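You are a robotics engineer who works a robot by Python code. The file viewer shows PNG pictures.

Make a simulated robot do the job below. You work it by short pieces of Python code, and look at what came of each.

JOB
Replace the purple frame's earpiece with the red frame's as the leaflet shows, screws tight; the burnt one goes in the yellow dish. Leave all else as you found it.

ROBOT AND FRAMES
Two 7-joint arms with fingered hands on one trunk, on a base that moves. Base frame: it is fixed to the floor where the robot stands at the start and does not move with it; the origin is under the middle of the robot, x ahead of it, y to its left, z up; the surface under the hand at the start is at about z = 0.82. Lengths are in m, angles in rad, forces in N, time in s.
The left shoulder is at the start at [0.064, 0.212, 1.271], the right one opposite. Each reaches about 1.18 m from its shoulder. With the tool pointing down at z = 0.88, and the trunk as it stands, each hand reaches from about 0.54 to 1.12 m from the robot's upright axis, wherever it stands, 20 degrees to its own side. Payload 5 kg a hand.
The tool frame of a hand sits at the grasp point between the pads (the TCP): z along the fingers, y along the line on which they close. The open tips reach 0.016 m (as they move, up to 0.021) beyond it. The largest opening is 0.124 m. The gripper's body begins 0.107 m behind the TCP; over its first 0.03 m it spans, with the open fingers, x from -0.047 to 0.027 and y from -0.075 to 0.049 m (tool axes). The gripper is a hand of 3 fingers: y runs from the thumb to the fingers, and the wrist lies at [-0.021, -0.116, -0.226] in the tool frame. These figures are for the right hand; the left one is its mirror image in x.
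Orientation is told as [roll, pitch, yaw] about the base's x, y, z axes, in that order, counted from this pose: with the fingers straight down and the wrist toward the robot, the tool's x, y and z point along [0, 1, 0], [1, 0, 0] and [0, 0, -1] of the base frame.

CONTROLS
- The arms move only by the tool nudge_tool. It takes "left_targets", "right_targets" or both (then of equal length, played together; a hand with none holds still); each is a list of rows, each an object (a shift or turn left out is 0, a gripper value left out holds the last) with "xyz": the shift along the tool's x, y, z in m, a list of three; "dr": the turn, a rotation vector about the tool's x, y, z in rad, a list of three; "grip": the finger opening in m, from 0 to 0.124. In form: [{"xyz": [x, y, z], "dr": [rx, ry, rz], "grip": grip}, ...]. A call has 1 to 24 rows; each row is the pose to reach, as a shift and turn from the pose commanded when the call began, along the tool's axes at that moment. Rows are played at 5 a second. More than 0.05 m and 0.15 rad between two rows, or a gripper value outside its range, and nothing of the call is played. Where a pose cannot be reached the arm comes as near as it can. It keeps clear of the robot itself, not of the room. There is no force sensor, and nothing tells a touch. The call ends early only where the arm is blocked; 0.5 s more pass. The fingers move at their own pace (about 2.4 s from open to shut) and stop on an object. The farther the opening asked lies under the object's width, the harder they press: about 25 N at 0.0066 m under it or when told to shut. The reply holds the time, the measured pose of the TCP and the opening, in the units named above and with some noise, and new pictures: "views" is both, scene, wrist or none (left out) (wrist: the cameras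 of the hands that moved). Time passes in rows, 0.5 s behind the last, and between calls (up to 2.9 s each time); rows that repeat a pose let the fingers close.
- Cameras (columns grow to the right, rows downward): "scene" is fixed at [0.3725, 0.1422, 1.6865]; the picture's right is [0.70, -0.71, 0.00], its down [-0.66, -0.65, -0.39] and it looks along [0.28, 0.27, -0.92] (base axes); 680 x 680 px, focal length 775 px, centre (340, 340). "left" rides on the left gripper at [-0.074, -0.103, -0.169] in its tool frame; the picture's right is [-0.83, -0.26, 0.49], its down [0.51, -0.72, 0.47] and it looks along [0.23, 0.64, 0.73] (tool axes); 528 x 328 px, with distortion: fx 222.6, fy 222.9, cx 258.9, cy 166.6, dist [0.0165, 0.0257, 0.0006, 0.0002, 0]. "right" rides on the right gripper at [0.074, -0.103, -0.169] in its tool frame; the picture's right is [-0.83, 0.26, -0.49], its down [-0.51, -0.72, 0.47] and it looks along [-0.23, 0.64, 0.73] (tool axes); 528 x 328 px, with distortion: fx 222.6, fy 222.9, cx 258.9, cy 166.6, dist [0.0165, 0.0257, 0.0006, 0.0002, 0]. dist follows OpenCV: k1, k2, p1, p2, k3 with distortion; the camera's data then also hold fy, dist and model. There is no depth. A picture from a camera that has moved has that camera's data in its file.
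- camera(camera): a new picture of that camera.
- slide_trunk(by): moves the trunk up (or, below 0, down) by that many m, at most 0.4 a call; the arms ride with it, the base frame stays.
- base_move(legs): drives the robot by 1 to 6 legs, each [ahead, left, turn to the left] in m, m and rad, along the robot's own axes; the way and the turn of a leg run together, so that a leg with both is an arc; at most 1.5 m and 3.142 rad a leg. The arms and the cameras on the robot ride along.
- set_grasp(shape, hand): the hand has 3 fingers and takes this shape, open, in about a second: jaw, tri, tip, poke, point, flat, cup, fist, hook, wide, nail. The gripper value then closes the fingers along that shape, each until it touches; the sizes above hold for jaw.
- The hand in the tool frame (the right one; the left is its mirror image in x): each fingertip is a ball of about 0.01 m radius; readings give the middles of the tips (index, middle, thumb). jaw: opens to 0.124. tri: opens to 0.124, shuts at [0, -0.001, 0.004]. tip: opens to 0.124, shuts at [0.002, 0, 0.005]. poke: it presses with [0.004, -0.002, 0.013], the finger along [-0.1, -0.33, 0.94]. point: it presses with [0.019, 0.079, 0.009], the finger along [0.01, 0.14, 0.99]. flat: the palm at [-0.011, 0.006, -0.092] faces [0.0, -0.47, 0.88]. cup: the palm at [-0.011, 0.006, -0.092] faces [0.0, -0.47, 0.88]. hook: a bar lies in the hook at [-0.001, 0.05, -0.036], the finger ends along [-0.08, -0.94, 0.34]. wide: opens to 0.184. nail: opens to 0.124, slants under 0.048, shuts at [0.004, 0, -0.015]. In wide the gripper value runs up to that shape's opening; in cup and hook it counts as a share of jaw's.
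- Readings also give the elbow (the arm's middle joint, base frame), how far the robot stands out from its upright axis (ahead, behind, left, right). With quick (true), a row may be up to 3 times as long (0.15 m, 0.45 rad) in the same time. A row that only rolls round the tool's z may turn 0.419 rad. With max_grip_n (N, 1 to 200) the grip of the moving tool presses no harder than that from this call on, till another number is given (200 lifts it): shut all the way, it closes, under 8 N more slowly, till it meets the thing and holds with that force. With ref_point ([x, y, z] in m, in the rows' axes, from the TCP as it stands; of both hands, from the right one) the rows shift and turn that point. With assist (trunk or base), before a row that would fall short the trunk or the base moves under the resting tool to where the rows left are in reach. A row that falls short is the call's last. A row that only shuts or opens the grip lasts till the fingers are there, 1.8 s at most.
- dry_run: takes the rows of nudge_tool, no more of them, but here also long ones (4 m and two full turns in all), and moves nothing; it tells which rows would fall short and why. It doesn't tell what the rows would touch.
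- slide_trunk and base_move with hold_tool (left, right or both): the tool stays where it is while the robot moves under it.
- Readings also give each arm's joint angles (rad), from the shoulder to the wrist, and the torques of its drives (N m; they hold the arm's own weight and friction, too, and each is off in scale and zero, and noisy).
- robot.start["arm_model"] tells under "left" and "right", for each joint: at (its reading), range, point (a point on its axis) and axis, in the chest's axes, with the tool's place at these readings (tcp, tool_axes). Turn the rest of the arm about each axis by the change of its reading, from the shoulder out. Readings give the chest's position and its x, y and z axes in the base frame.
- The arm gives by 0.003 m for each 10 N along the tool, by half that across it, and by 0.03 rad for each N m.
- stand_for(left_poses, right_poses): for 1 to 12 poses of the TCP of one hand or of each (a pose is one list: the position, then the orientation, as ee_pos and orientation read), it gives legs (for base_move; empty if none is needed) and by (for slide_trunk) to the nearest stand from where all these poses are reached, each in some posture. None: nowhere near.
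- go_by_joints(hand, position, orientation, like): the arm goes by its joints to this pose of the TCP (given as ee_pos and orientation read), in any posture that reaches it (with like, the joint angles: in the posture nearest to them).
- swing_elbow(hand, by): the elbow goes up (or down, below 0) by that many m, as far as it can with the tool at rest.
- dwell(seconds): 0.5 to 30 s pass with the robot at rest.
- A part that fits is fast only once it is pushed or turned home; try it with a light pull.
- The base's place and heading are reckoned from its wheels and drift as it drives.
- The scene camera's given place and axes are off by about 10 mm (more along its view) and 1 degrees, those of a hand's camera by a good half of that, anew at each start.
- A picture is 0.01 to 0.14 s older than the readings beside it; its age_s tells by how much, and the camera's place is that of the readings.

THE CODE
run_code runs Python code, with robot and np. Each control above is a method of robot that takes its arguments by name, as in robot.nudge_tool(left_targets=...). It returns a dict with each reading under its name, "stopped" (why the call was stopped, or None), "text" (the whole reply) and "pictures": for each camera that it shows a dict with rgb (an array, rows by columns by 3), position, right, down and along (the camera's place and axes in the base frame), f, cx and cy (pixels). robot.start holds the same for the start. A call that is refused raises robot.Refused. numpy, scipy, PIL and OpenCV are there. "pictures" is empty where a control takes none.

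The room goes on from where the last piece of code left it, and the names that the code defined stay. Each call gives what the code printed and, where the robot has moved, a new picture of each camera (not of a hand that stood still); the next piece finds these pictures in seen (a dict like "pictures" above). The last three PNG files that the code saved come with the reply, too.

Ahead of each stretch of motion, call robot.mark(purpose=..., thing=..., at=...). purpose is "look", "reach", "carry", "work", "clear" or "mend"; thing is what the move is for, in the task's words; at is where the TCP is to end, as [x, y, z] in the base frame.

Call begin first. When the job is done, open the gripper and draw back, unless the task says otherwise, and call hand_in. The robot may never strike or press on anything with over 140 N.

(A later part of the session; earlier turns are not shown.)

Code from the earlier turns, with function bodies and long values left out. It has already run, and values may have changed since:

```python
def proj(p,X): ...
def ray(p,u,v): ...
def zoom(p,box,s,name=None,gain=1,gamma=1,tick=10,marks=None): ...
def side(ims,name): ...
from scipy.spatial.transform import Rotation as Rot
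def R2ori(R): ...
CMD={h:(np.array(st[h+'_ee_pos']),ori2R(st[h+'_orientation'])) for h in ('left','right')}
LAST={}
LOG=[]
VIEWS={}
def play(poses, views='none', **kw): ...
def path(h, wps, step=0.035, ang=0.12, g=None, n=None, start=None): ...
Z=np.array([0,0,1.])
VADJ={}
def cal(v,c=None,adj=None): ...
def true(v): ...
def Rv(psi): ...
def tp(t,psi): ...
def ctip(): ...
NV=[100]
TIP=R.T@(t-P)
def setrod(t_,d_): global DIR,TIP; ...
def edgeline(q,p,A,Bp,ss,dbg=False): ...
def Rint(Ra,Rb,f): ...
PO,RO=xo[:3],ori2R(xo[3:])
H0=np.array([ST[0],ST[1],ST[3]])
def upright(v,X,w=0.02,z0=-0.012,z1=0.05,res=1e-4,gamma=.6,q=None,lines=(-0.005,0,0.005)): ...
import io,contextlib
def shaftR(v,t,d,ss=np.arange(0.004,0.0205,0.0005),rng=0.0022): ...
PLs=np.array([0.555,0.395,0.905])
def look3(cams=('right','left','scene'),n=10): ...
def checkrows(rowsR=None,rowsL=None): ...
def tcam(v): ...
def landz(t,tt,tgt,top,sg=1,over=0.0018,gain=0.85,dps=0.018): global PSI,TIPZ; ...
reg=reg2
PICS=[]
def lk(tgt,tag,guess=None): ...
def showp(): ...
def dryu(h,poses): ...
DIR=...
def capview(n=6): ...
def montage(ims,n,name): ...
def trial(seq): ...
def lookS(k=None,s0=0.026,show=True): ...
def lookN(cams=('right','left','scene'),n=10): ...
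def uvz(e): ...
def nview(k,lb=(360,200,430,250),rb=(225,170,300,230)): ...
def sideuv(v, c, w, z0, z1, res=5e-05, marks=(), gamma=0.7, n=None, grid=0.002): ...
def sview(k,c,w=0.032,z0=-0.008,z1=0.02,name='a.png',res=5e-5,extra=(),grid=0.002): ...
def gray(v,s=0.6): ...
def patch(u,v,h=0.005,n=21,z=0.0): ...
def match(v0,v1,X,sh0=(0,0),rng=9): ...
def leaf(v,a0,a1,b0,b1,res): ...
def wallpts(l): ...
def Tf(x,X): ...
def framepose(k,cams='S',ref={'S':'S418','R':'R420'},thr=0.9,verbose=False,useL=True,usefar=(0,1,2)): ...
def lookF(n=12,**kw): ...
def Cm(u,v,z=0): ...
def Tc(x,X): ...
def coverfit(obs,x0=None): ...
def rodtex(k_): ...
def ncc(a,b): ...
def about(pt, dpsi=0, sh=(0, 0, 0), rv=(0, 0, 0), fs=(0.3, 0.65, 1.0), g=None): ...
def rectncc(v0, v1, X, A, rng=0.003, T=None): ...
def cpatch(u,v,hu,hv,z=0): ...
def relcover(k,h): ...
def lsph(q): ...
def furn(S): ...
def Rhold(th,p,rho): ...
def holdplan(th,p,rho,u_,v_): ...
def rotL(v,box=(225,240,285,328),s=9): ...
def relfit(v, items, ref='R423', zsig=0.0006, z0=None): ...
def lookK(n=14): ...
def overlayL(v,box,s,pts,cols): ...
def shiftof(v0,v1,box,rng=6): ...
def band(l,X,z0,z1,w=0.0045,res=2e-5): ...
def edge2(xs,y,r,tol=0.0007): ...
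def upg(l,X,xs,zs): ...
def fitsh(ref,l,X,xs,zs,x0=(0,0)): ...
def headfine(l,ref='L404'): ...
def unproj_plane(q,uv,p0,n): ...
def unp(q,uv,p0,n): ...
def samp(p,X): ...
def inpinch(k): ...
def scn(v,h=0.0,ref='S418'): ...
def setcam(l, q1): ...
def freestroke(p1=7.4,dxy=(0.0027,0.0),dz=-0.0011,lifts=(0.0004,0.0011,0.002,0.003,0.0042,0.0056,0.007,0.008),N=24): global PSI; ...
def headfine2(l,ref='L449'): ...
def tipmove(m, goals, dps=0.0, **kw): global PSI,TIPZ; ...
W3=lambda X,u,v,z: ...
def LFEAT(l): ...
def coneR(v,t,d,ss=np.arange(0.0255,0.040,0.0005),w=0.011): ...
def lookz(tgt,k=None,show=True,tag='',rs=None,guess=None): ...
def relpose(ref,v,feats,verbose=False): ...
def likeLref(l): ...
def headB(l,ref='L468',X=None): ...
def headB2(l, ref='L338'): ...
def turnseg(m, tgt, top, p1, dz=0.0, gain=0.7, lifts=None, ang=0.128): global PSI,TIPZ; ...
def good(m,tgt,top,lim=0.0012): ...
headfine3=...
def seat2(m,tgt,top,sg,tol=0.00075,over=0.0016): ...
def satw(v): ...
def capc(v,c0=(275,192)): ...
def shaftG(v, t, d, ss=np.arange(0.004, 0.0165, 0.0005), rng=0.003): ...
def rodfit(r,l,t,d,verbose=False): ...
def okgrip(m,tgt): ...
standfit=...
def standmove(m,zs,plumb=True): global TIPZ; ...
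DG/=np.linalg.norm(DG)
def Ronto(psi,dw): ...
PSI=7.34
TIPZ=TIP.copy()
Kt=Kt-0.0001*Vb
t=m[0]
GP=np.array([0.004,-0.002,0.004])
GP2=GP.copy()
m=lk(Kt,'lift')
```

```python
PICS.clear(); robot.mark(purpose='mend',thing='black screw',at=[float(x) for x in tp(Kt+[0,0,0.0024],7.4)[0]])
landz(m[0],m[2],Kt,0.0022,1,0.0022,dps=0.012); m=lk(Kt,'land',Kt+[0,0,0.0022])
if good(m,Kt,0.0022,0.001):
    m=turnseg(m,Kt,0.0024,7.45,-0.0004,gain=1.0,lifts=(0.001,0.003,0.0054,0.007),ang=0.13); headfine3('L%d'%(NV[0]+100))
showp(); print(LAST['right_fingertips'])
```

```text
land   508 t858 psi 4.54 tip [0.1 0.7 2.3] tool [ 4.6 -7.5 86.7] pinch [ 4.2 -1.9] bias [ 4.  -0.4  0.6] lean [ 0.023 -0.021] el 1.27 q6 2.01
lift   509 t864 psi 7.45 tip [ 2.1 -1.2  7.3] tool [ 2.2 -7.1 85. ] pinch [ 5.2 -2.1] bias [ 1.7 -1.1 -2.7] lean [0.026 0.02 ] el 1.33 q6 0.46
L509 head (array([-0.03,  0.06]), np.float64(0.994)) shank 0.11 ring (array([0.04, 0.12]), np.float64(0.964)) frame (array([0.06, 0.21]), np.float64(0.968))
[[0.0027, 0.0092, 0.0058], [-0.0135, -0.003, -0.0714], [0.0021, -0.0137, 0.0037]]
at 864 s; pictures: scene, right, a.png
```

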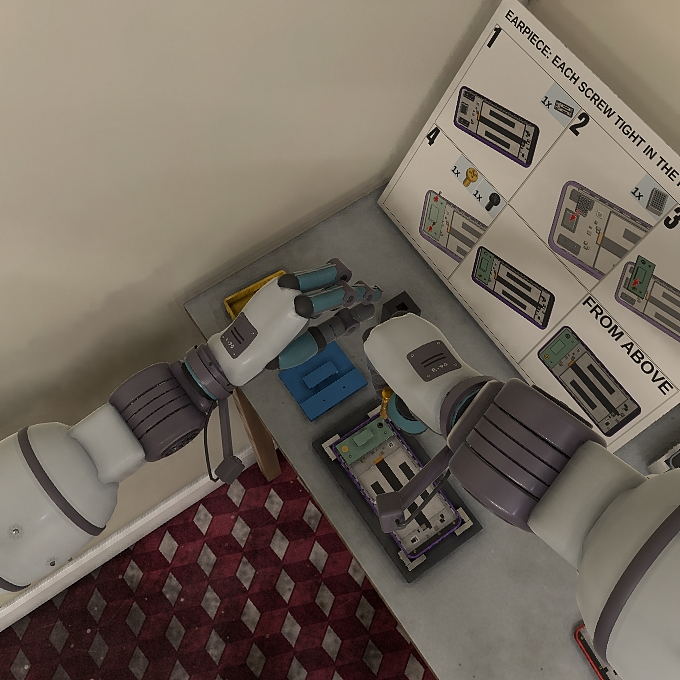

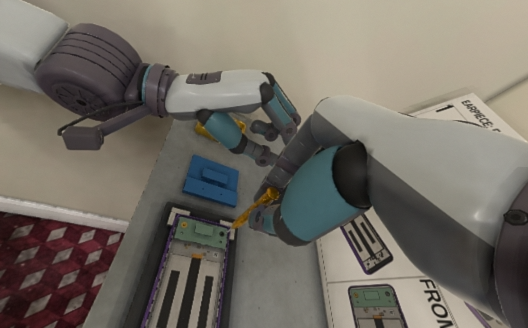

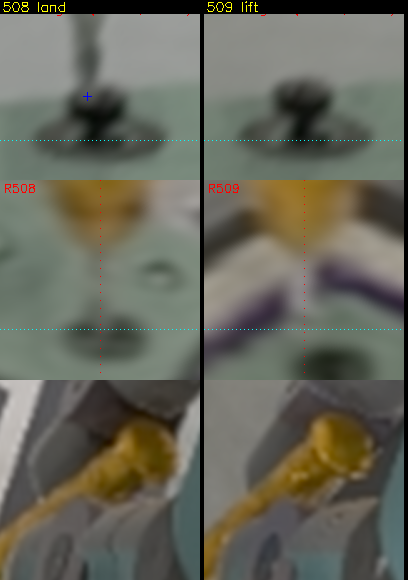

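```python
prev=None
for lg in LOG:
    s=lg.get('right_shape'); g=lg.get('right_finger_gap')
    key=(s,g is not None and g<0.016)
    if key!=prev: print(lg['t'],s,g,lg['right_ee_pos'],np.round(np.array(lg['right_fingertips'])*1e3,0).tolist())
    prev=key
for lg in LOG:
    if lg.get('right_shape') in('tri','jaw') and lg['right_finger_gap']<0.03: print('  ',lg['t'],lg['right_shape'],lg['right_finger_gap'],np.round(np.array(lg['right_fingertips'])*1e3,0).tolist())
```

```text
.0], [-13.0, -4.0, -63.0], [0.0, -13.0, 3.0]]
549.2 tip 0.0194 [0.6944, 0.3586, 0.9304] [[2.0, 20.0, 6.0], [-13.0, -4.0, -57.0], [-0.0, -21.0, 4.0]]
552.1 tip 0.0075 [0.6862, 0.3527, 0.9391] [[3.0, 12.0, 5.0], [-12.0, -4.0, -64.0], [-0.0, -11.0, 2.0]]
598.9 nail 0.1123 [0.4925, 0.3314, 0.8834] [[0.0, 64.0, 5.0], [-13.0, -4.0, -58.0], [0.0, -68.0, 4.0]]
611.1 nail 0.0033 [0.4892, 0.3332, 0.8154] [[6.0, 10.0, -15.0], [-13.0, -6.0, -62.0], [2.0, -13.0, -17.0]]
623.9 nail 0.0195 [0.6998, 0.3673, 0.93] [[6.0, 20.0, -15.0], [-12.0, -4.0, -63.0], [3.0, -22.0, -16.0]]
624.9 tip 0.1144 [0.6998, 0.3674, 0.93] [[0.0, 70.0, 4.0], [-13.0, -4.0, -57.0], [1.0, -72.0, 2.0]]
640.1 tip 0.0108 [0.7114, 0.3684, 0.9274] [[3.0, 13.0, 4.0], [-13.0, -4.0, -68.0], [0.0, -12.0, 3.0]]
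675.9 nail 0.1174 [0.6936, 0.3543, 0.9189] [[-0.0, 70.0, 3.0], [-12.0, -4.0, -58.0], [-0.0, -68.0, 4.0]]
681.1 nail 0.0144 [0.5632, 0.2888, 0.8383] [[5.0, 18.0, -14.0], [-13.0, -5.0, -57.0], [3.0, -18.0, -16.0]]
719.2 tip 0.1168 [0.6922, 0.3527, 0.9689] [[1.0, 69.0, 4.0], [-13.0, -5.0, -56.0], [0.0, -69.0, 2.0]]
724.2 tip 0.0019 [0.6914, 0.3532, 0.9148] [[3.0, 12.0, 7.0], [-13.0, -4.0, -65.0], [0.0, -12.0, 4.0]]
840.8 tip 0.0292 [0.6798, 0.373, 0.9283] [[2.0, 24.0, 6.0], [-13.0, -4.0, -57.0], [0.0, -25.0, 2.0]]
842.5 tip 0.0035 [0.6806, 0.3723, 0.9277] [[3.0, 10.0, 5.0], [-13.0, -5.0, -62.0], [-0.0, -15.0, 3.0]]
   8.1 tri 0.0 [[11.0, 2.0, 3.0], [-13.0, 3.0, 3.0], [1.0, -8.0, 2.0]]
   57.5 tri 0.0299 [[12.0, 24.0, 6.0], [-12.0, 25.0, 5.0], [0.0, -26.0, 4.0]]
   64.0 tri 0.0019 [[13.0, 12.0, 4.0], [-12.0, 10.0, 5.0], [1.0, -12.0, 4.0]]
   68.1 tri 0.0026 [[12.0, 12.0, 5.0], [-12.0, 9.0, 5.0], [-0.0, -12.0, 4.0]]
   75.7 tri 0.0003 [[12.0, 7.0, 4.0], [-13.0, 2.0, 4.0], [2.0, -1.0, 1.0]]
   80.2 tri 0.0003 [[13.0, 6.0, 3.0], [-13.0, 2.0, 3.0], [2.0, -1.0, 1.0]]
   85.0 tri 0.0003 [[13.0, 6.0, 3.0], [-13.0, 2.0, 3.0], [2.0, -1.0, 1.0]]
   86.1 tri 0.0003 [[13.0, 6.0, 3.0], [-13.0, 2.0, 3.0], [2.0, -1.0, 1.0]]
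   86.8 tri 0.0003 [[13.0, 6.0, 3.0], [-13.0, 2.0, 3.0], [2.0, -1.0, 1.0]]
   87.9 tri 0.0003 [[13.0, 6.0, 3.0], [-13.0, 2.0, 3.0], [2.0, -1.0, 1.0]]
   88.5 tri 0.0003 [[13.0, 6.0, 3.0], [-13.0, 2.0, 3.0], [2.0, -1.0, 1.0]]
   92.0 tri 0.0003 [[13.0, 6.0, 3.0], [-13.0, 1.0, 1.0], [2.0, -1.0, 1.0]]
   92.9 tri 0.0003 [[13.0, 6.0, 3.0], [-13.0, 1.0, 1.0], [2.0, -1.0, 1.0]]
   96.3 tri 0.0003 [[13.0, 6.0, 3.0], [-13.0, 1.0, 1.0], [2.0, -1.0, 1.0]]
   97.4 tri 0.0003 [[13.0, 6.0, 3.0], [-13.0, 1.0, 1.0], [2.0, -1.0, 1.0]]
   97.9 tri 0.0003 [[13.0, 6.0, 3.0], [-13.0, 1.0, 1.0], [2.0, -1.0, 1.0]]
   98.9 tri 0.0003 [[13.0, 6.0, 3.0], [-13.0, 1.0, 1.0], [2.0, -1.0, 1.0]]
   99.9 tri 0.0003 [[13.0, 6.0, 3.0], [-13.0, 1.0, 1.0], [2.0, -1.0, 1.0]]
   102.8 tri 0.0003 [[13.0, 6.0, 3.0], [-13.0, 1.0, 1.0], [2.0, -1.0, 1.0]]
   107.8 tri 0.0003 [[13.0, 6.0, 3.0], [-13.0, 1.0, 1.0], [1.0, -1.0, 1.0]]
   108.7 tri 0.0003 [[13.0, 6.0, 3.0], [-13.0, 1.0, 1.0], [1.0, -1.0, 1.0]]
   111.0 tri 0.0003 [[13.0, 6.0, 3.0], [-13.0, 1.0, 1.0], [1.0, -1.0, 1.0]]
   113.3 tri 0.0003 [[13.0, 6.0, 3.0], [-13.0, 1.0, 1.0], [1.0, -1.0, 0.0]]
   120.0 tri 0.0229 [[12.0, 19.0, 4.0], [-12.0, 20.0, 4.0], [-0.0, -19.0, 3.0]]
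   121.7 tri 0.0039 [[12.0, 10.0, 5.0], [-13.0, 9.0, 4.0], [0.0, -14.0, 3.0]]
   122.9 tri 0.0039 [[12.0, 10.0, 5.0], [-13.0, 9.0, 4.0], [0.0, -14.0, 3.0]]
   124.2 tri 0.0039 [[12.0, 10.0, 5.0], [-13.0, 9.0, 4.0], [0.0, -14.0, 3.0]]
   130.2 tri 0.0017 [[12.0, 10.0, 5.0], [-12.0, 9.0, 5.0], [0.0, -13.0, 4.0]]
   133.8 tri 0.002 [[14.0, 9.0, 5.0], [-13.0, 9.0, 5.0], [0.0, -13.0, 4.0]]
   135.7 tri 0.002 [[14.0, 9.0, 5.0], [-13.0, 9.0, 5.0], [0.0, -13.0, 4.0]]
   136.4 tri 0.0015 [[14.0, 9.0, 5.0], [-12.0, 9.0, 4.0], [0.0, -13.0, 4.0]]
   136.9 tri 0.0015 [[14.0, 9.0, 5.0], [-12.0, 9.0, 4.0], [0.0, -13.0, 4.0]]
   137.6 tri 0.0017 [[12.0, 9.0, 4.0], [-12.0, 9.0, 4.0], [-1.0, -13.0, 2.0]]
   140.3 tri 0.0016 [[13.0, 9.0, 6.0], [-12.0, 9.0, 4.0], [0.0, -13.0, 3.0]]
   143.0 tri 0.0015 [[13.0, 9.0, 6.0], [-12.0, 9.0, 4.0], [0.0, -13.0, 3.0]]
   147.9 tri 0.0 [[12.0, 6.0, 4.0], [-13.0, 1.0, 2.0], [1.0, -5.0, 1.0]]
   196.5 tri 0.026 [[12.0, 21.0, 5.0], [-14.0, 20.0, 5.0], [-0.0, -22.0, 3.0]]
   197.8 tri 0.0041 [[13.0, 10.0, 5.0], [-12.0, 9.0, 5.0], [0.0, -16.0, 4.0]]
   199.3 tri 0.0041 [[12.0, 10.0, 5.0], [-12.0, 9.0, 4.0], [1.0, -13.0, 3.0]]
   202.7 tri 0.0034 [[12.0, 10.0, 5.0], [-12.0, 9.0, 4.0], [-0.0, -14.0, 4.0]]
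   205.4 tri 0.0035 [[12.0, 10.0, 5.0], [-12.0, 9.0, 4.0], [0.0, -14.0, 3.0]]
   206.9 tri 0.0042 [[12.0, 10.0, 5.0], [-12.0, 9.0, 4.0], [0.0, -14.0, 3.0]]
   208.9 tri 0.0042 [[12.0, 9.0, 5.0], [-12.0, 10.0, 5.0], [0.0, -14.0, 3.0]]
   209.7 tri 0.0042 [[12.0, 9.0, 5.0], [-12.0, 10.0, 5.0], [0.0, -14.0, 3.0]]
   210.5 tri 0.0042 [[12.0, 9.0, 5.0], [-11.0, 10.0, 4.0], [-1.0, -14.0, 3.0]]
   211.3 tri 0.0041 [[12.0, 9.0, 5.0], [-11.0, 10.0, 4.0], [-1.0, -14.0, 3.0]]
   212.1 tri 0.0041 [[12.0, 9.0, 5.0], [-11.0, 10.0, 4.0], [-0.0, -15.0, 3.0]]
   213.0 tri 0.0033 [[12.0, 9.0, 5.0], [-13.0, 10.0, 6.0], [-0.0, -14.0, 3.0]]
   215.2 tri 0.003 [[12.0, 9.0, 5.0], [-13.0, 10.0, 6.0], [-0.0, -14.0, 3.0]]
   217.0 tri 0.0032 [[12.0, 9.0, 5.0], [-13.0, 10.0, 6.0], [-0.0, -14.0, 3.0]]
   217.8 tri 0.0032 [[12.0, 9.0, 5.0], [-13.0, 9.0, 4.0], [0.0, -14.0, 2.0]]
   218.4 tri 0.004 [[12.0, 9.0, 5.0], [-13.0, 10.0, 5.0], [0.0, -14.0, 3.0]]
   220.0 tri 0.0028 [[12.0, 9.0, 5.0], [-13.0, 10.0, 5.0], [0.0, -14.0, 3.0]]
   222.3 tri 0.0029 [[12.0, 9.0, 5.0], [-13.0, 10.0, 5.0], [0.0, -14.0, 3.0]]
   223.8 tri 0.0029 [[12.0, 9.0, 5.0], [-13.0, 10.0, 5.0], [0.0, -14.0, 3.0]]
   224.6 tri 0.0031 [[12.0, 9.0, 5.0], [-13.0, 10.0, 5.0], [0.0, -14.0, 3.0]]
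   225.4 tri 0.0031 [[12.0, 9.0, 5.0], [-13.0, 10.0, 5.0], [-0.0, -14.0, 4.0]]
   228.0 tri 0.0031 [[12.0, 9.0, 6.0], [-13.0, 8.0, 5.0], [-1.0, -13.0, 3.0]]
   230.8 tri 0.0022 [[12.0, 9.0, 6.0], [-12.0, 9.0, 4.0], [-1.0, -14.0, 4.0]]
   235.8 tri 0.0005 [[13.0, 7.0, 5.0], [-12.0, 8.0, 4.0], [1.0, -14.0, 3.0]]
   236.6 tri 0.0005 [[13.0, 7.0, 5.0], [-12.0, 8.0, 4.0], [1.0, -14.0, 3.0]]
   238.8 tri 0.0005 [[13.0, 7.0, 5.0], [-12.0, 8.0, 4.0], [1.0, -14.0, 3.0]]
   239.6 tri 0.0005 [[13.0, 7.0, 5.0], [-12.0, 8.0, 4.0], [1.0, -14.0, 3.0]]
   240.6 tri 0.0005 [[13.0, 7.0, 5.0], [-12.0, 8.0, 4.0], [1.0, -14.0, 3.0]]
   241.7 tri 0.0008 [[12.0, 8.0, 5.0], [-13.0, 9.0, 5.0], [0.0, -12.0, 3.0]]
   243.1 tri 0.0008 [[12.0, 8.0, 5.0], [-13.0, 9.0, 5.0], [0.0, -12.0, 3.0]]
   244.0 tri 0.0008 [[12.0, 8.0, 5.0], [-13.0, 9.0, 5.0], [-1.0, -12.0, 3.0]]
   245.9 tri 0.0009 [[12.0, 8.0, 5.0], [-12.0, 9.0, 5.0], [-0.0, -14.0, 3.0]]
   247.0 tri 0.0009 [[12.0, 8.0, 5.0], [-12.0, 9.0, 5.0], [-0.0, -14.0, 3.0]]
   248.2 tri 0.0016 [[12.0, 8.0, 5.0], [-12.0, 9.0, 5.0], [-0.0, -14.0, 3.0]]
   249.0 tri 0.0014 [[12.0, 8.0, 5.0], [-12.0, 9.0, 5.0], [-0.0, -14.0, 3.0]]
   250.6 tri 0.0002 [[12.0, 7.0, 5.0], [-13.0, 9.0, 4.0], [-1.0, -13.0, 2.0]]
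   255.7 tri 0.0 [[11.0, 8.0, 5.0], [-12.0, 9.0, 4.0], [0.0, -13.0, 4.0]]
   256.9 tri 0.0 [[11.0, 8.0, 5.0], [-12.0, 9.0, 4.0], [0.0, -13.0, 4.0]]
   260.0 tri 0.0015 [[12.0, 7.0, 5.0], [-13.0, 9.0, 5.0], [-1.0, -13.0, 3.0]]
   261.6 tri 0.0015 [[12.0, 8.0, 5.0], [-13.0, 9.0, 5.0], [-0.0, -13.0, 3.0]]
   263.0 tri 0.0015 [[12.0, 8.0, 5.0], [-13.0, 9.0, 5.0], [-0.0, -13.0, 3.0]]
   266.6 tri 0.0013 [[11.0, 6.0, 5.0], [-13.0, 4.0, 3.0], [0.0, -7.0, 1.0]]
   269.9 tri 0.0013 [[11.0, 6.0, 5.0], [-13.0, 4.0, 3.0], [0.0, -7.0, 1.0]]
   272.2 tri 0.0013 [[11.0, 6.0, 5.0], [-13.0, 4.0, 3.0], [0.0, -7.0, 1.0]]
   275.0 tri 0.0013 [[11.0, 6.0, 5.0], [-13.0, 4.0, 3.0], [0.0, -7.0, 1.0]]
   278.8 tri 0.0013 [[11.0, 6.0, 5.0], [-13.0, 4.0, 3.0], [0.0, -7.0, 1.0]]
   281.2 tri 0.0013 [[11.0, 6.0, 5.0], [-13.0, 4.0, 3.0], [0.0, -7.0, 1.0]]
   285.1 tri 0.0013 [[11.0, 6.0, 5.0], [-13.0, 4.0, 3.0], [0.0, -7.0, 1.0]]
   288.0 tri 0.0013 [[11.0, 6.0, 5.0], [-13.0, 4.0, 3.0], [0.0, -7.0, 1.0]]
   291.9 tri 0.0013 [[11.0, 6.0, 5.0], [-13.0, 4.0, 3.0], [0.0, -7.0, 1.0]]
at 864 s; pictures: none, as the robot has not moved
```

```python
def tostand(m,N=11,psi=7.2,h=0.008):
    global PSI,TIPZ
    R0_=CMD['right'][1]; setrod(m[2],m[3]); TIPZ=TIP.copy(); c0=ctip(); ce=H0+[0,0,h]-np.array([0.0018,0.0002,-0.0024]); rows=[]
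    for j in range(1,N+1):
        x=j/N; e=np.clip((x-0.2)/0.68,0,1); e=e*e*(3-2*e); p=c0+(ce-c0)*e; p[2]=np.interp(x,[0,0.1,0.25,0.45,0.7,0.9,1],[c0[2],c0[2]+0.005,c0[2]+0.022,0.892,0.897,ce[2]+0.004,ce[2]])
        Rr=Rint(R0_,Rv(psi),min(1,x*1.15)); rows.append((p-Rr@TIP,Rr,None))
    rowsL=path('left',[(PLs,RO)],n=6); rowsL+=[rowsL[-1]]*(N-6)
    assert checkrows(rows,rowsL)>0.015
    r=play({'right':rows,'left':rowsL}); PSI=psi; k=look3(('right','left'),10); m=standfit(k); lookS(k); print(LAST['right_fingertips']); return m
robot.mark(purpose='mend',thing='screwdriver',at=[float(x) for x in H0+[0,0,0.05]])
m=tostand(m)
```

```text
hands 0.045 room R [0.108 0.319 0.118] L [0.048 0.585 0.033] err 0.000 0.000 end R [ 2.17  0.02 -1.97  1.38 -1.71  0.58 -2.5   1.33] L [-0.01  0.6   0.15  2.04  0.42  0.25  0.42  0.89]
code509:6: RuntimeWarning: Mean of empty slice.
  S,n=shaftpts(l,t,d,np.arange(0.004,0.021,0.001)); ok=S[:,2]>0.4*np.median(S[:,2]); m=np.median(S[ok,1]); ok&=np.abs(S[:,1]-m)<0.0003; m=S[ok,1].mean(); sm=S[ok,0].mean()
numpy/_core/_methods.py:144: RuntimeWarning: invalid value encountered in scalar divide
  ret = ret.dtype.type(ret / rcount)
Traceback (most recent call last):
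  File "code525", line 9, in tostand
    r=play({'right':rows,'left':rowsL}); PSI=psi; k=look3(('right','left'),10); m=standfit(k); lookS(k); print(LAST['right_fingertips']); return m
                                                                                  ~~~~~~~~^^^
  File "code510", line 18, in standfit
    P,R=true(r); t=P+R@TIP; d=R@DIR; t,d=rodfit(r,l,t,d); tt,dt=R.T@(t-P),R.T@d
                                         ~~~~~~^^^^^^^^^
  File "code509", line 4, in rodfit
    p2=edgeline(ql,VIEWS[l],t,t-d,np.arange(0.026,0.056,0.001))
  File "code79", line 10, in edgeline
    ok=w.sum(1)>2; c=np.polyfit(ss[ok],(w*tt).sum(1)[ok]/w.sum(1)[ok],1); ss=ss[ok]
                     ~~~~~~~~~~^^^^^^^^^^^^^^^^^^^^^^^^^^^^^^^^^^^^^^^^^
TypeError: expected non-empty vector for x
at 866 s; pictures: scene, right, left
```

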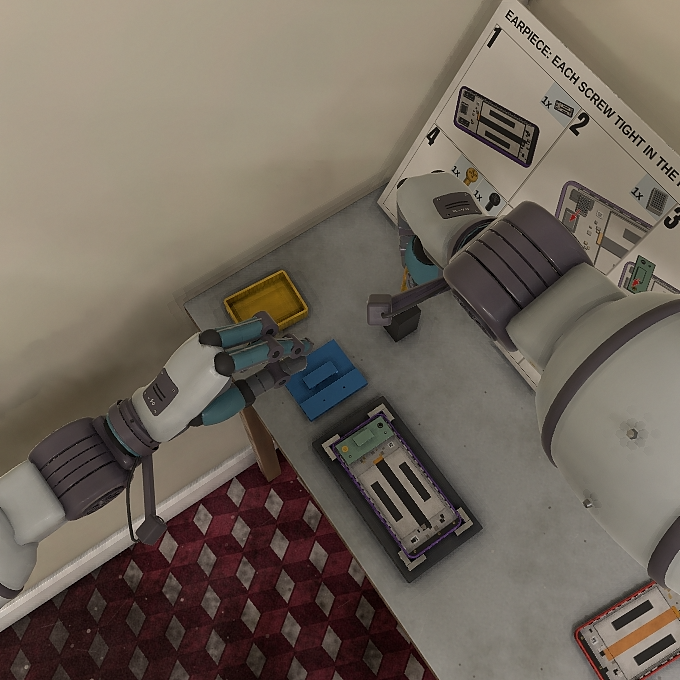

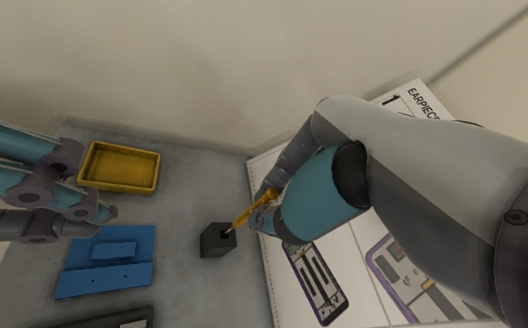

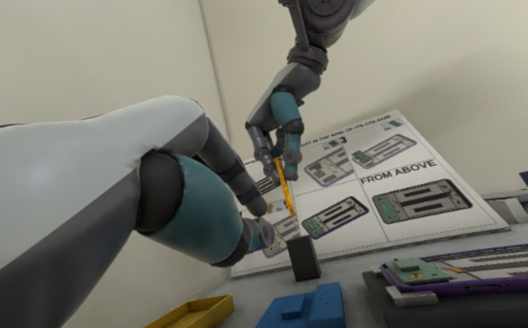

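```python
k=NV[0]+100; t,d,dy=lookS(k); print(LAST['right_fingertips'],np.round(capc('R%d'%k),1),np.round(capc('R509'),1),TIP)
P,R=true('R%d'%k); m_,s_,n_=shaftR('R%d'%k,t,d,rng=0.003); print('shaft',m_*1e3,s_,n_, 'true-cmd',np.round((P-CMD['right'][0])*1e3,1))
```

```text
510 sp5'] n 4 rms 0.14 [-1.   2.5 -2.9  0.   0.   0.8] L510 46 rms 0.39 [-0.2  0.9  0.3  0.  -0.   0.1]  
  model tip-hole [-1.1 -0.5  7. ] axis at rim [-1.1 -0.4] lean [-0.002  0.005] left says dy [-0.7 -0.3  0.1] right says [-0.1 -0.3]
[[0.0026, 0.009, 0.0059], [-0.0133, -0.0018, -0.072], [0.0018, -0.0138, 0.0033]] [271.4 193.9   7.3] [270.9 194.1   7.8] [ 0.0022 -0.0071  0.085 ]
shaft -0.0658624480331525 0.6648023229466499 [-0.4119  0.9112  0.0053] true-cmd [ 0.9 -0.7 -3.4]
at 866 s; pictures: a.png
```

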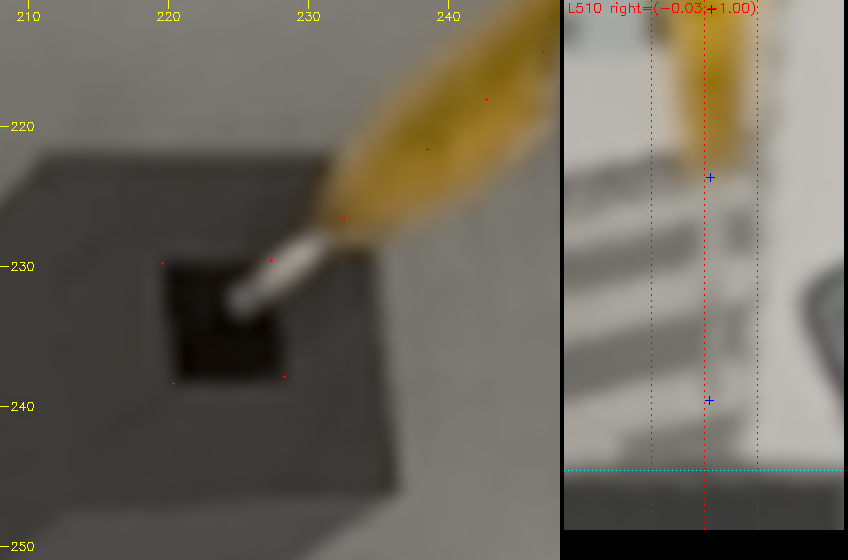

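```python
P0,R0_=CMD['right']; sh=np.array([0.0012,0.0008,0])
play({'right':[(P0+sh*f+[0,0,-z*1e-3],R0_,None) for f,z in((0.7,2),(1,7),(1,15),(1,23),(1,29),(1,31.5))]}); t,d,dy=lookS(s0=0.028); k=NV[0]+100; print(np.round(capc('R%d'%k),1),np.round((true('R%d'%k)[0]-CMD['right'][0])*1e3,1))
```

```text
511 sp5'] n 4 rms 0.10 [ 0.2  2.3 -2.6  0.  -0.1  0.4] L511 43 rms 0.30 [-0.1  0.9  0.2  0.  -0.   0.1]  
  model tip-hole [  0.8   0.8 -24. ] axis at rim [0.8 0.7] lean [-0.002  0.004] left says dy [-1.1 -0.6  0. ] right says [ 0.1 -0.3]
[271.3 193.8   7.4] [ 1.5 -0.1 -2.9]
at 868 s; pictures: scene, right, a.png
```

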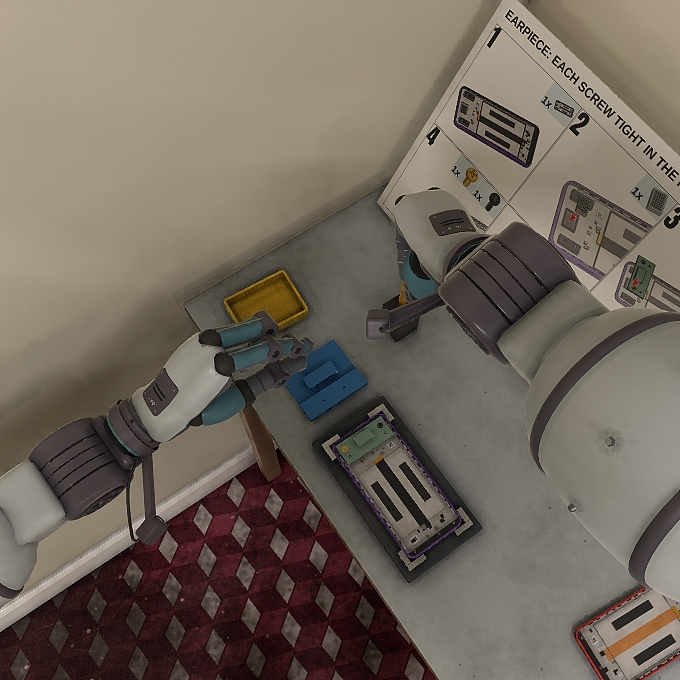

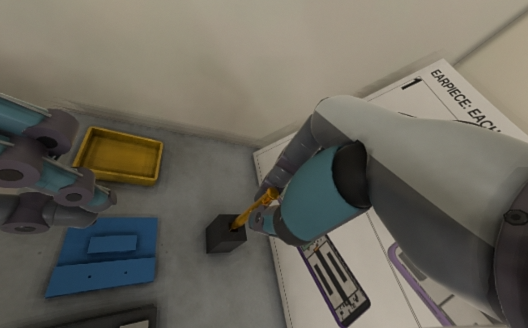

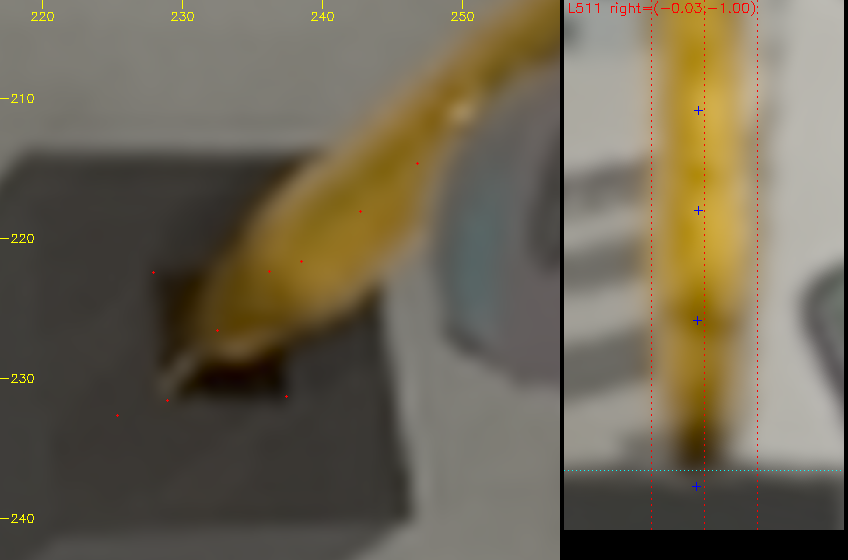

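```python
P0,R0_=CMD['right']; sh=np.array([-0.0003,0.0,0])
play({'right':[(P0+sh+[0,0,-z*1e-3],R0_,None) for z in(2,4.5,7)]}); t,d,dy=lookS(s0=0.034); k=NV[0]+100; print(np.round(capc('R%d'%k),1),np.round((true('R%d'%k)[0]-CMD['right'][0])*1e3,1),LAST['right_ee_pos'],CMD['right'][0],LAST['right_joint torques'],LOG[-2]['right_joint torques'])
```

```text
512 sp5'] n 4 rms 0.08 [-1.1  2.3 -2.3  0.1 -0.1  0.3] L512 46 rms 0.56 [-0.3  1.   0.2  0.1  0.1  0.1]  
  model tip-hole [  0.7   1.  -29. ] axis at rim [0.7 0.8] lean [-0.     0.006] left says dy [-3.1 -1.9 -0.5] right says [1.5 0.8]
[272.5 192.4   7.1] [ 1.6 -0.1 -0.9] [0.6999, 0.3539, 0.9306] [0.697  0.3563 0.9294] [43.68, 1.97, 16.21, -2.88, -0.03, -0.47, 0.29] [46.87, 1.99, 18.82, -3.74, -0.13, -1.16, 0.34]
at 869 s; pictures: scene, right, a.png
```

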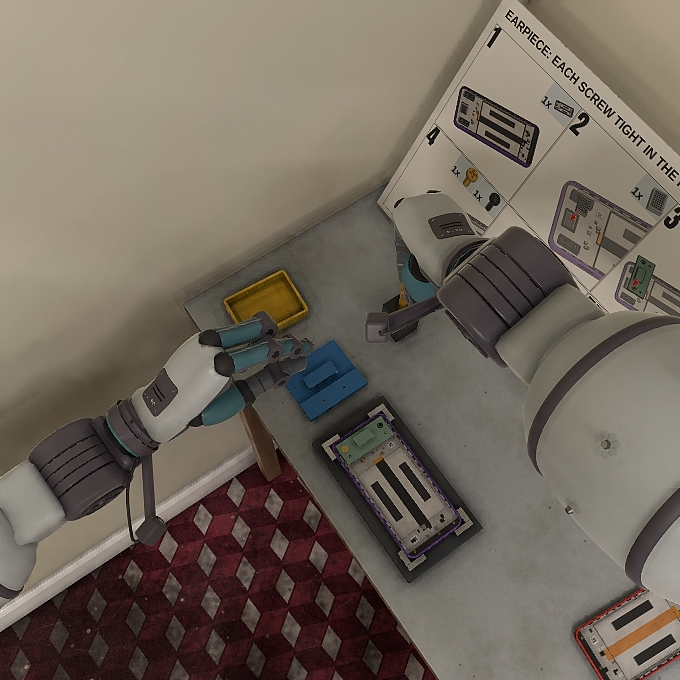

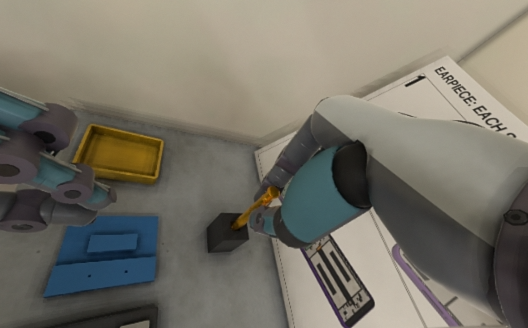

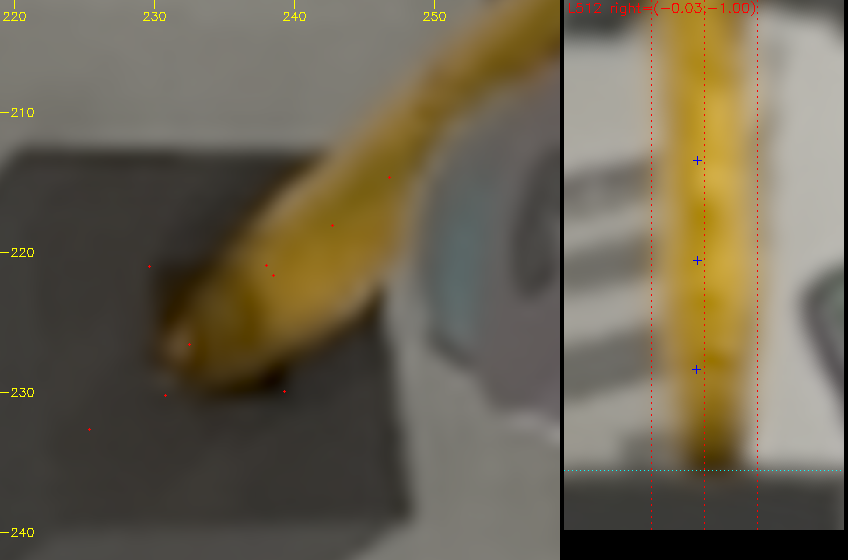

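```python
P0,R0_=CMD['right']; sh=np.array([-0.0008,0.0016,0])
play({'right':[(P0+sh*f+[0,0,z*1e-3],R0_,None) for f,z in((0,3),(0.6,5),(1,5))]}); t,d,dy=lookS(s0=0.030); k=NV[0]+100; print(np.round(capc('R%d'%k),1),np.round((true('R%d'%k)[0]-CMD['right'][0])*1e3,1),LAST['right_fingertips'])
def standfit2(k):
    # tip in the hole: line from cap and cone (right camera) and handle (left camera), the grip's y kept as a weak prior
    r,l='R%d'%k,'L%d'%k; P,R=true(r); qr,ql=cal(r),cal(l); t,d=P+R@TIP,R@DIR; c=capc(r); rc=ray(qr,c[0]+0.25,c[1]+0.25)
    m_,s,n,sd=coneR(r,t,d,ss=np.arange(0.03,0.042,0.0005),w=0.009); X=t-s*d+m_*n; n1=np.cross(X-qr['position'],rc); n1/=np.linalg.norm(n1); c1=n1@qr['position']
    n2,c2=edgeline(ql,VIEWS[l],t,t-d,np.arange(0.034,0.07,0.001)); out=[]
    for s in(0,0.0275,0.083):
        X=t-s*d; e=np.linalg.lstsq(np.array([n1/0.25,n2/0.25,R[:,1]/1.0,R[:,0]/2.5,d/0.1]),np.array([(c1-n1@X)/0.25,(c2-n2@X)/0.25,0,0,0]),rcond=None)[0]; out.append(X+e)
    print('tip',np.round((out[0]-H0)*1e3,1),'rim',np.round((out[1]-H0)*1e3,1),'pinch (tool)',np.round(R.T@(out[2]-P)*1e3,1)); return out
for k_ in(497,511,512,k):
    if k_!=497: o=standfit2(k_)
```

```text
513 sp4'] n 3 rms 0.12 [-0.2  1.6 -1.6 -0.1 -0.2  0.4] L513 45 rms 0.57 [-0.1  1.   0.   0.1  0.1  0.1]  
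  model tip-hole [  0.2   1.4 -25.3] axis at rim [0.3 1.2] lean [-0.001  0.005] left says dy [-2.7 -1.5 -0.1] right says [1.6 0.8]
[271.6 192.5   7.4] [ 2.  -1.3 -2.2] [[0.0034, 0.0095, 0.005], [-0.0133, -0.0018, -0.072], [-0.0002, -0.0142, 0.0033]]
tip [ -0.4   0.2 -24. ] rim [0.2 0.4 3.5] pinch (tool) [ 5.  -1.5  2.2]
tip [  0.3  -1.6 -29. ] rim [ 0.7 -0.8 -1.5] pinch (tool) [ 4.7 -1.3  2.2]
tip [  0.4  -1.1 -25.3] rim [ 0.8 -0.1  2.2] pinch (tool) [ 4.7 -0.5  2.3]
at 870 s; pictures: scene, a.png
```

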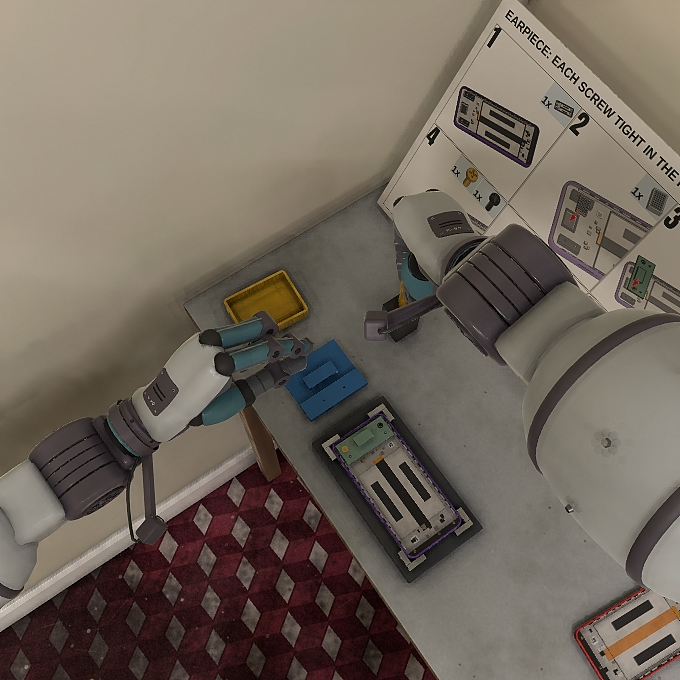

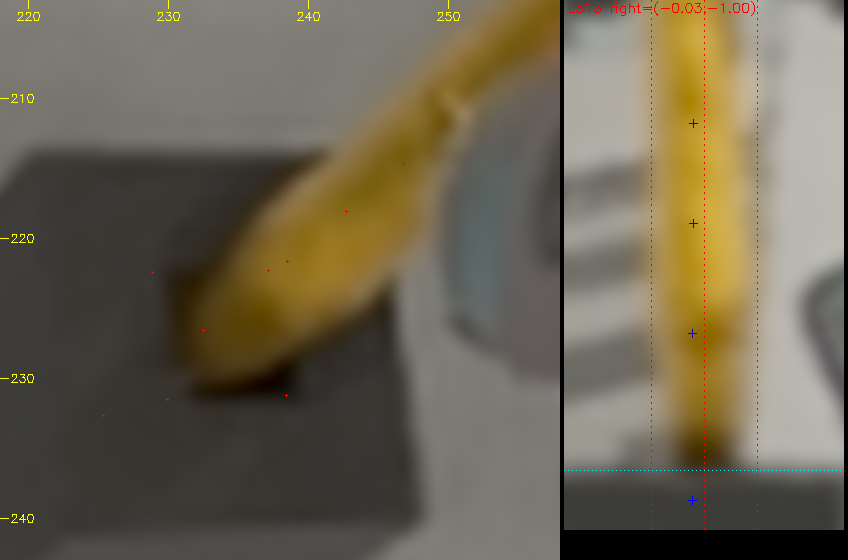

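```python
P,R=true('R513'); P0,R0_=CMD['right']; piv=R.T@(o[1]-P); dcur=(o[0]-o[2])/np.linalg.norm(o[0]-o[2]); w=np.cross(dcur,-Z); print(np.round(dcur,3))
c=P0+R0_@piv; rows=[]
for f,z in((0.6,0),(1,1),(1,3.5),(1,6),(1,7.5)):
    Rr=Rot.from_rotvec(w*f).as_matrix()@R0_; rows.append((c+f*np.array([-0.0002,0.0002,0])+[0,0,-z*1e-3]-Rr@piv,Rr,None))
play({'right':rows}); t,d,dy=lookS(s0=0.034); k=NV[0]+100; print(np.round(capc('R%d'%k),1),np.round((true('R%d'%k)[0]-CMD['right'][0])*1e3,1),LAST['right_ee_pos'],CMD['right'][0],LAST['right_joint torques']); o=standfit2(k)
```

```text
[-0.015 -0.033 -0.999]
514 le2'] n 2 rms 0.09 [ 0.2  1.6 -0.7  0.1 -0.1 -0.1] L514 43 rms 0.36 [-0.   0.3  0.3  0.1 -0.1  0.1]  
  model tip-hole [ -0.1   3.3 -31.7] axis at rim [-0.4  2.1] lean [0.011 0.037] left says dy [-6.3 -0.5  6.4] right says [ 0.3 -4.4]
[ 274.7  240.9 -331.7] [ 1.8 -0.4 -1.2] [0.6964, 0.3544, 0.9254] [0.6951 0.3562 0.9269] [47.24, 1.84, 18.22, -4.4, 0.06, -0.84, 0.21]
tip [ 38.8  -3.2 -31.4] rim [ 8.9  1.7 -4.1] pinch (tool) [ 52.3 -23.8   2.8]
at 871 s; pictures: scene, right, a.png
```

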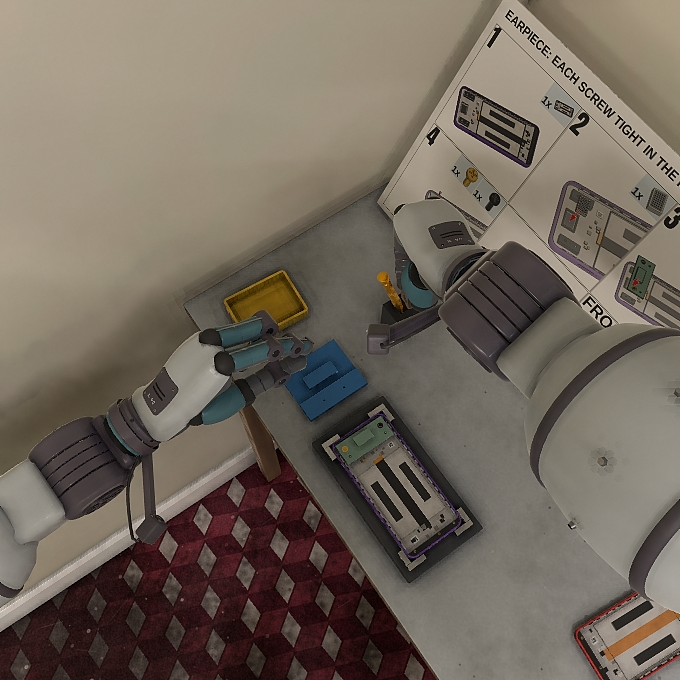

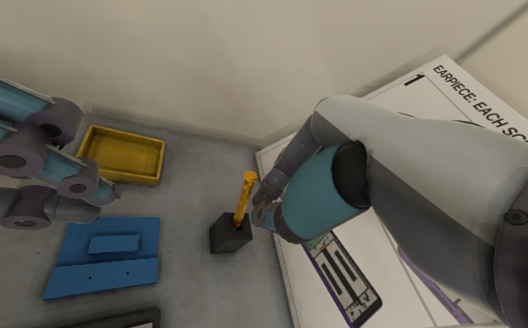

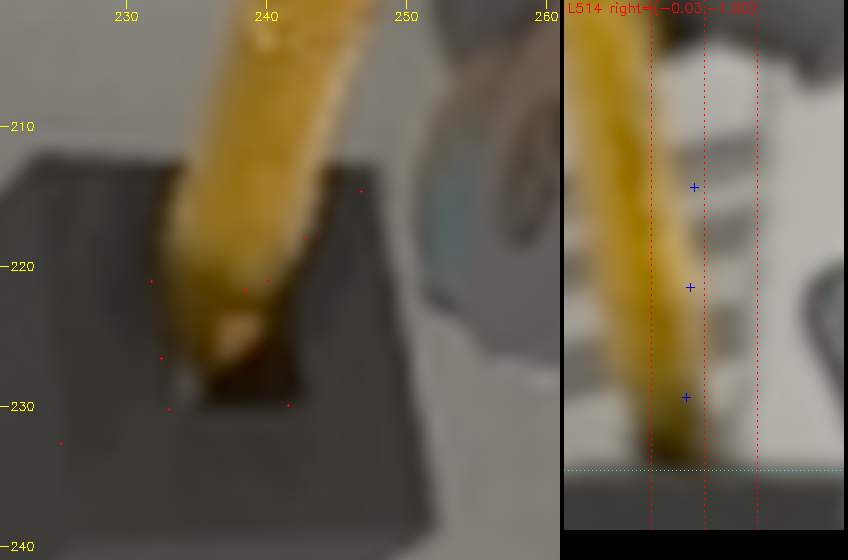

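```python
k=look3(n=12)
d0=np.array([0.18,-0.22,-0.95]); d0/=np.linalg.norm(d0); t0=H0+[-0.0015,0.0015,0]+0.028*d0
t0,d0,tt,dt=standrod2(k,t0,d0); print(t0,d0)
P,R=true('R%d'%k); qs=cal('S%d'%k); w=np.clip((satw('S%d'%k)-0.45)/0.2,0,1); print(np.round(proj(qs,np.array([t0-s*d0 for s in(0.108,0.11,0.1125)])),1))
```

```text
515 tip-hole [  4.9  -3.4 -26.8] lean [ 0.215 -0.192] tool tip [-5.6 -8.9 79.5] at pinch [21.54  0.38] res [[0.2, -0.7, 0.6], [0.2, -0.7, 0.6]] [ 0.2  1.6 -0.8]
[0.6974 0.3541 0.8455] [ 0.2152 -0.1919 -0.9575]
[[383.3 277.3]
 [382.9 276.5]
 [382.3 275.5]]
at 871 s; pictures: a.png
```

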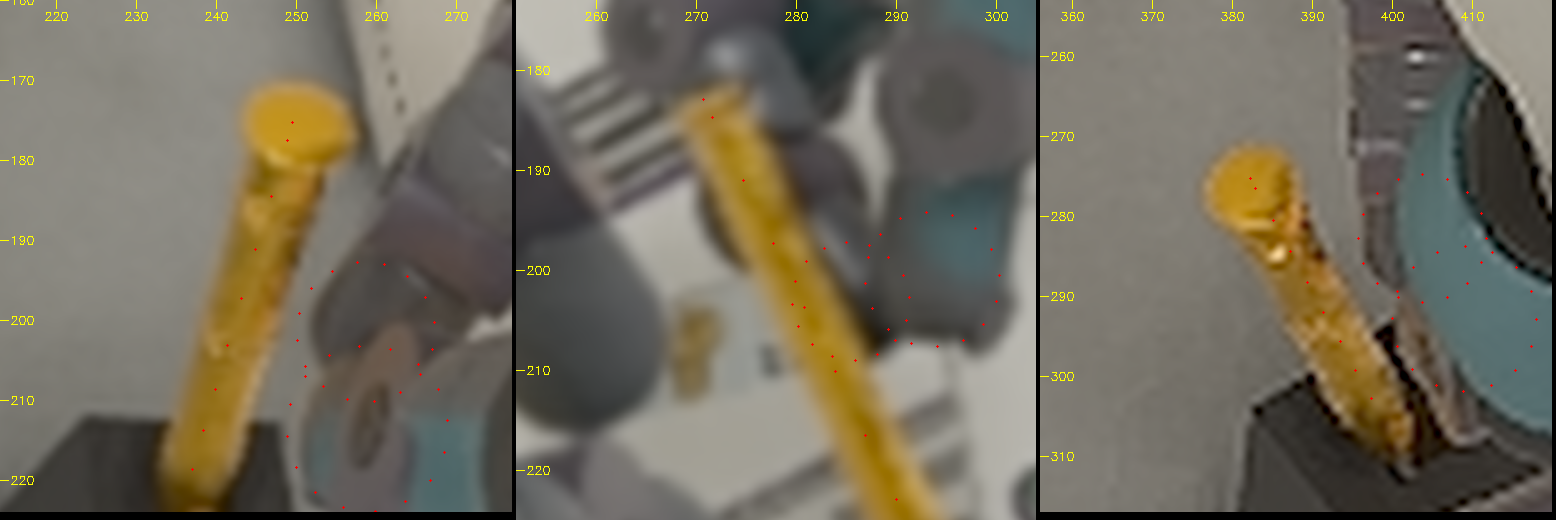

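```python
reg_main=reg
def regfix(v): VADJ[v]=np.array([-0.0006,0.0023,-0.0028,0,0,0.0007])
reg=regfix; t0,d0,tt,dt=standrod2(515,t0,d0); reg=reg_main
t0=t0+0.0008*d0; GP=np.array([0.0016,0,0.004]); GP2=GP.copy()
setrod(np.array([0.0004,-0.0049,0.086]),DG); TIPZ=TIP.copy()
RG=Ronto(7.2,d0); P0,R0_=CMD['right']; bias0=np.array([0.0013,-0.0002,-0.003]); Pg=t0-0.0825*d0-RG@np.array([0.0014,-0.0003,0.004])-bias0
xs_=RG[:,0]; rows=[]
for f,off,g_ in((0.12,None,0.015),(0.35,None,0.03),(0.6,-0.019,0.04),(0.82,-0.014,0.04),(0.95,-0.008,0.036),(1,-0.003,0.03),(1,0,0.027),(1,0,0.027)):
    Pm=Pg-0.02*xs_; p=P0+(Pm-P0)*f/0.6 if off is None else Pg+off*xs_; rows.append((p,Rint(R0_,RG,f),g_))
print(np.round(R2ori(RG),2),Pg,[np.round(x[1].T@(t0-0.0825*d0-x[0]-bias0)*1e3,0).tolist() for x in rows])
c=checkrows(rows,None); txt=dryu('right',rows); print(txt)
if c>0.012 and 'every row' in txt:
    robot.mark(purpose='mend',thing='screwdriver',at=[float(x) for x in Pg])
    r=play({'right':rows},max_grip_n=5); k=look3(('right','left'),10)
    with contextlib.redirect_stdout(io.StringIO()): reg('R%d'%k)
    tt,dt,g=inpinch(k); print(LAST['right_fingertips'],LAST['right_finger_gap'],np.round(capc('R%d'%k),1),np.round(capc('R447'),1),np.round(VADJ['R%d'%k]*1e3,1))
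    side([zoom(VIEWS['R%d'%k_],(225,175,290,235),7,gamma=.7,tick=10,marks=proj(tcam('R%d'%k_),GP)) for k_ in(447,k)]+[zoom(VIEWS['L%d'%k],(250,170,310,230),7,gamma=.7)],'a.png')
```

```text
515 tip-hole [  4.2  -3.2 -27. ] lean [ 0.215 -0.192] tool tip [-5.9 -9.  77.6] at pinch [20.57  0.03] res [[-0.1, 0.2, -0.2], [-0.1, 0.2, -0.2]] [-0.6  2.3 -2.8]
[-0.28 -0.04  0.93] [0.6781 0.3702 0.9308] [[22.0, 0.0, 2.0], [21.0, -0.0, 4.0], [20.0, -1.0, 7.0], [15.0, -0.0, 5.0], [9.0, -0.0, 4.0], [4.0, -0.0, 4.0], [1.0, -0.0, 4.0], [1.0, -0.0, 4.0]]
hands 0.072 room R [0.09  0.322 0.106] L [0.053 0.587 0.035] err 0.000 0.000 end R [ 2.2  -0.11 -2.06  1.43 -2.1   0.74 -2.21  1.34] L [0.   0.6  0.14 2.03 0.42 0.24 0.42 0.89]
every row is in reach
516 tool tip [ 0.6 -5.6 85.4] dir [-0.019 -0.062  0.998] at pinch [ 2.14 -0.48] pinchx [1.85, 1.27] true-cmd [ 2.2 -0.7 -3.7]
[[0.0022, 0.0238, 0.0047], [-0.0131, -0.0037, -0.0569], [0.0007, -0.0245, 0.0045]] 0.0248 [274.8 195.2   7.1] [274.3 194.2   7.1] [ 0.7  1.2 -3.   0.   0.  -0.1]
at 873 s; pictures: scene, right, a.png
```

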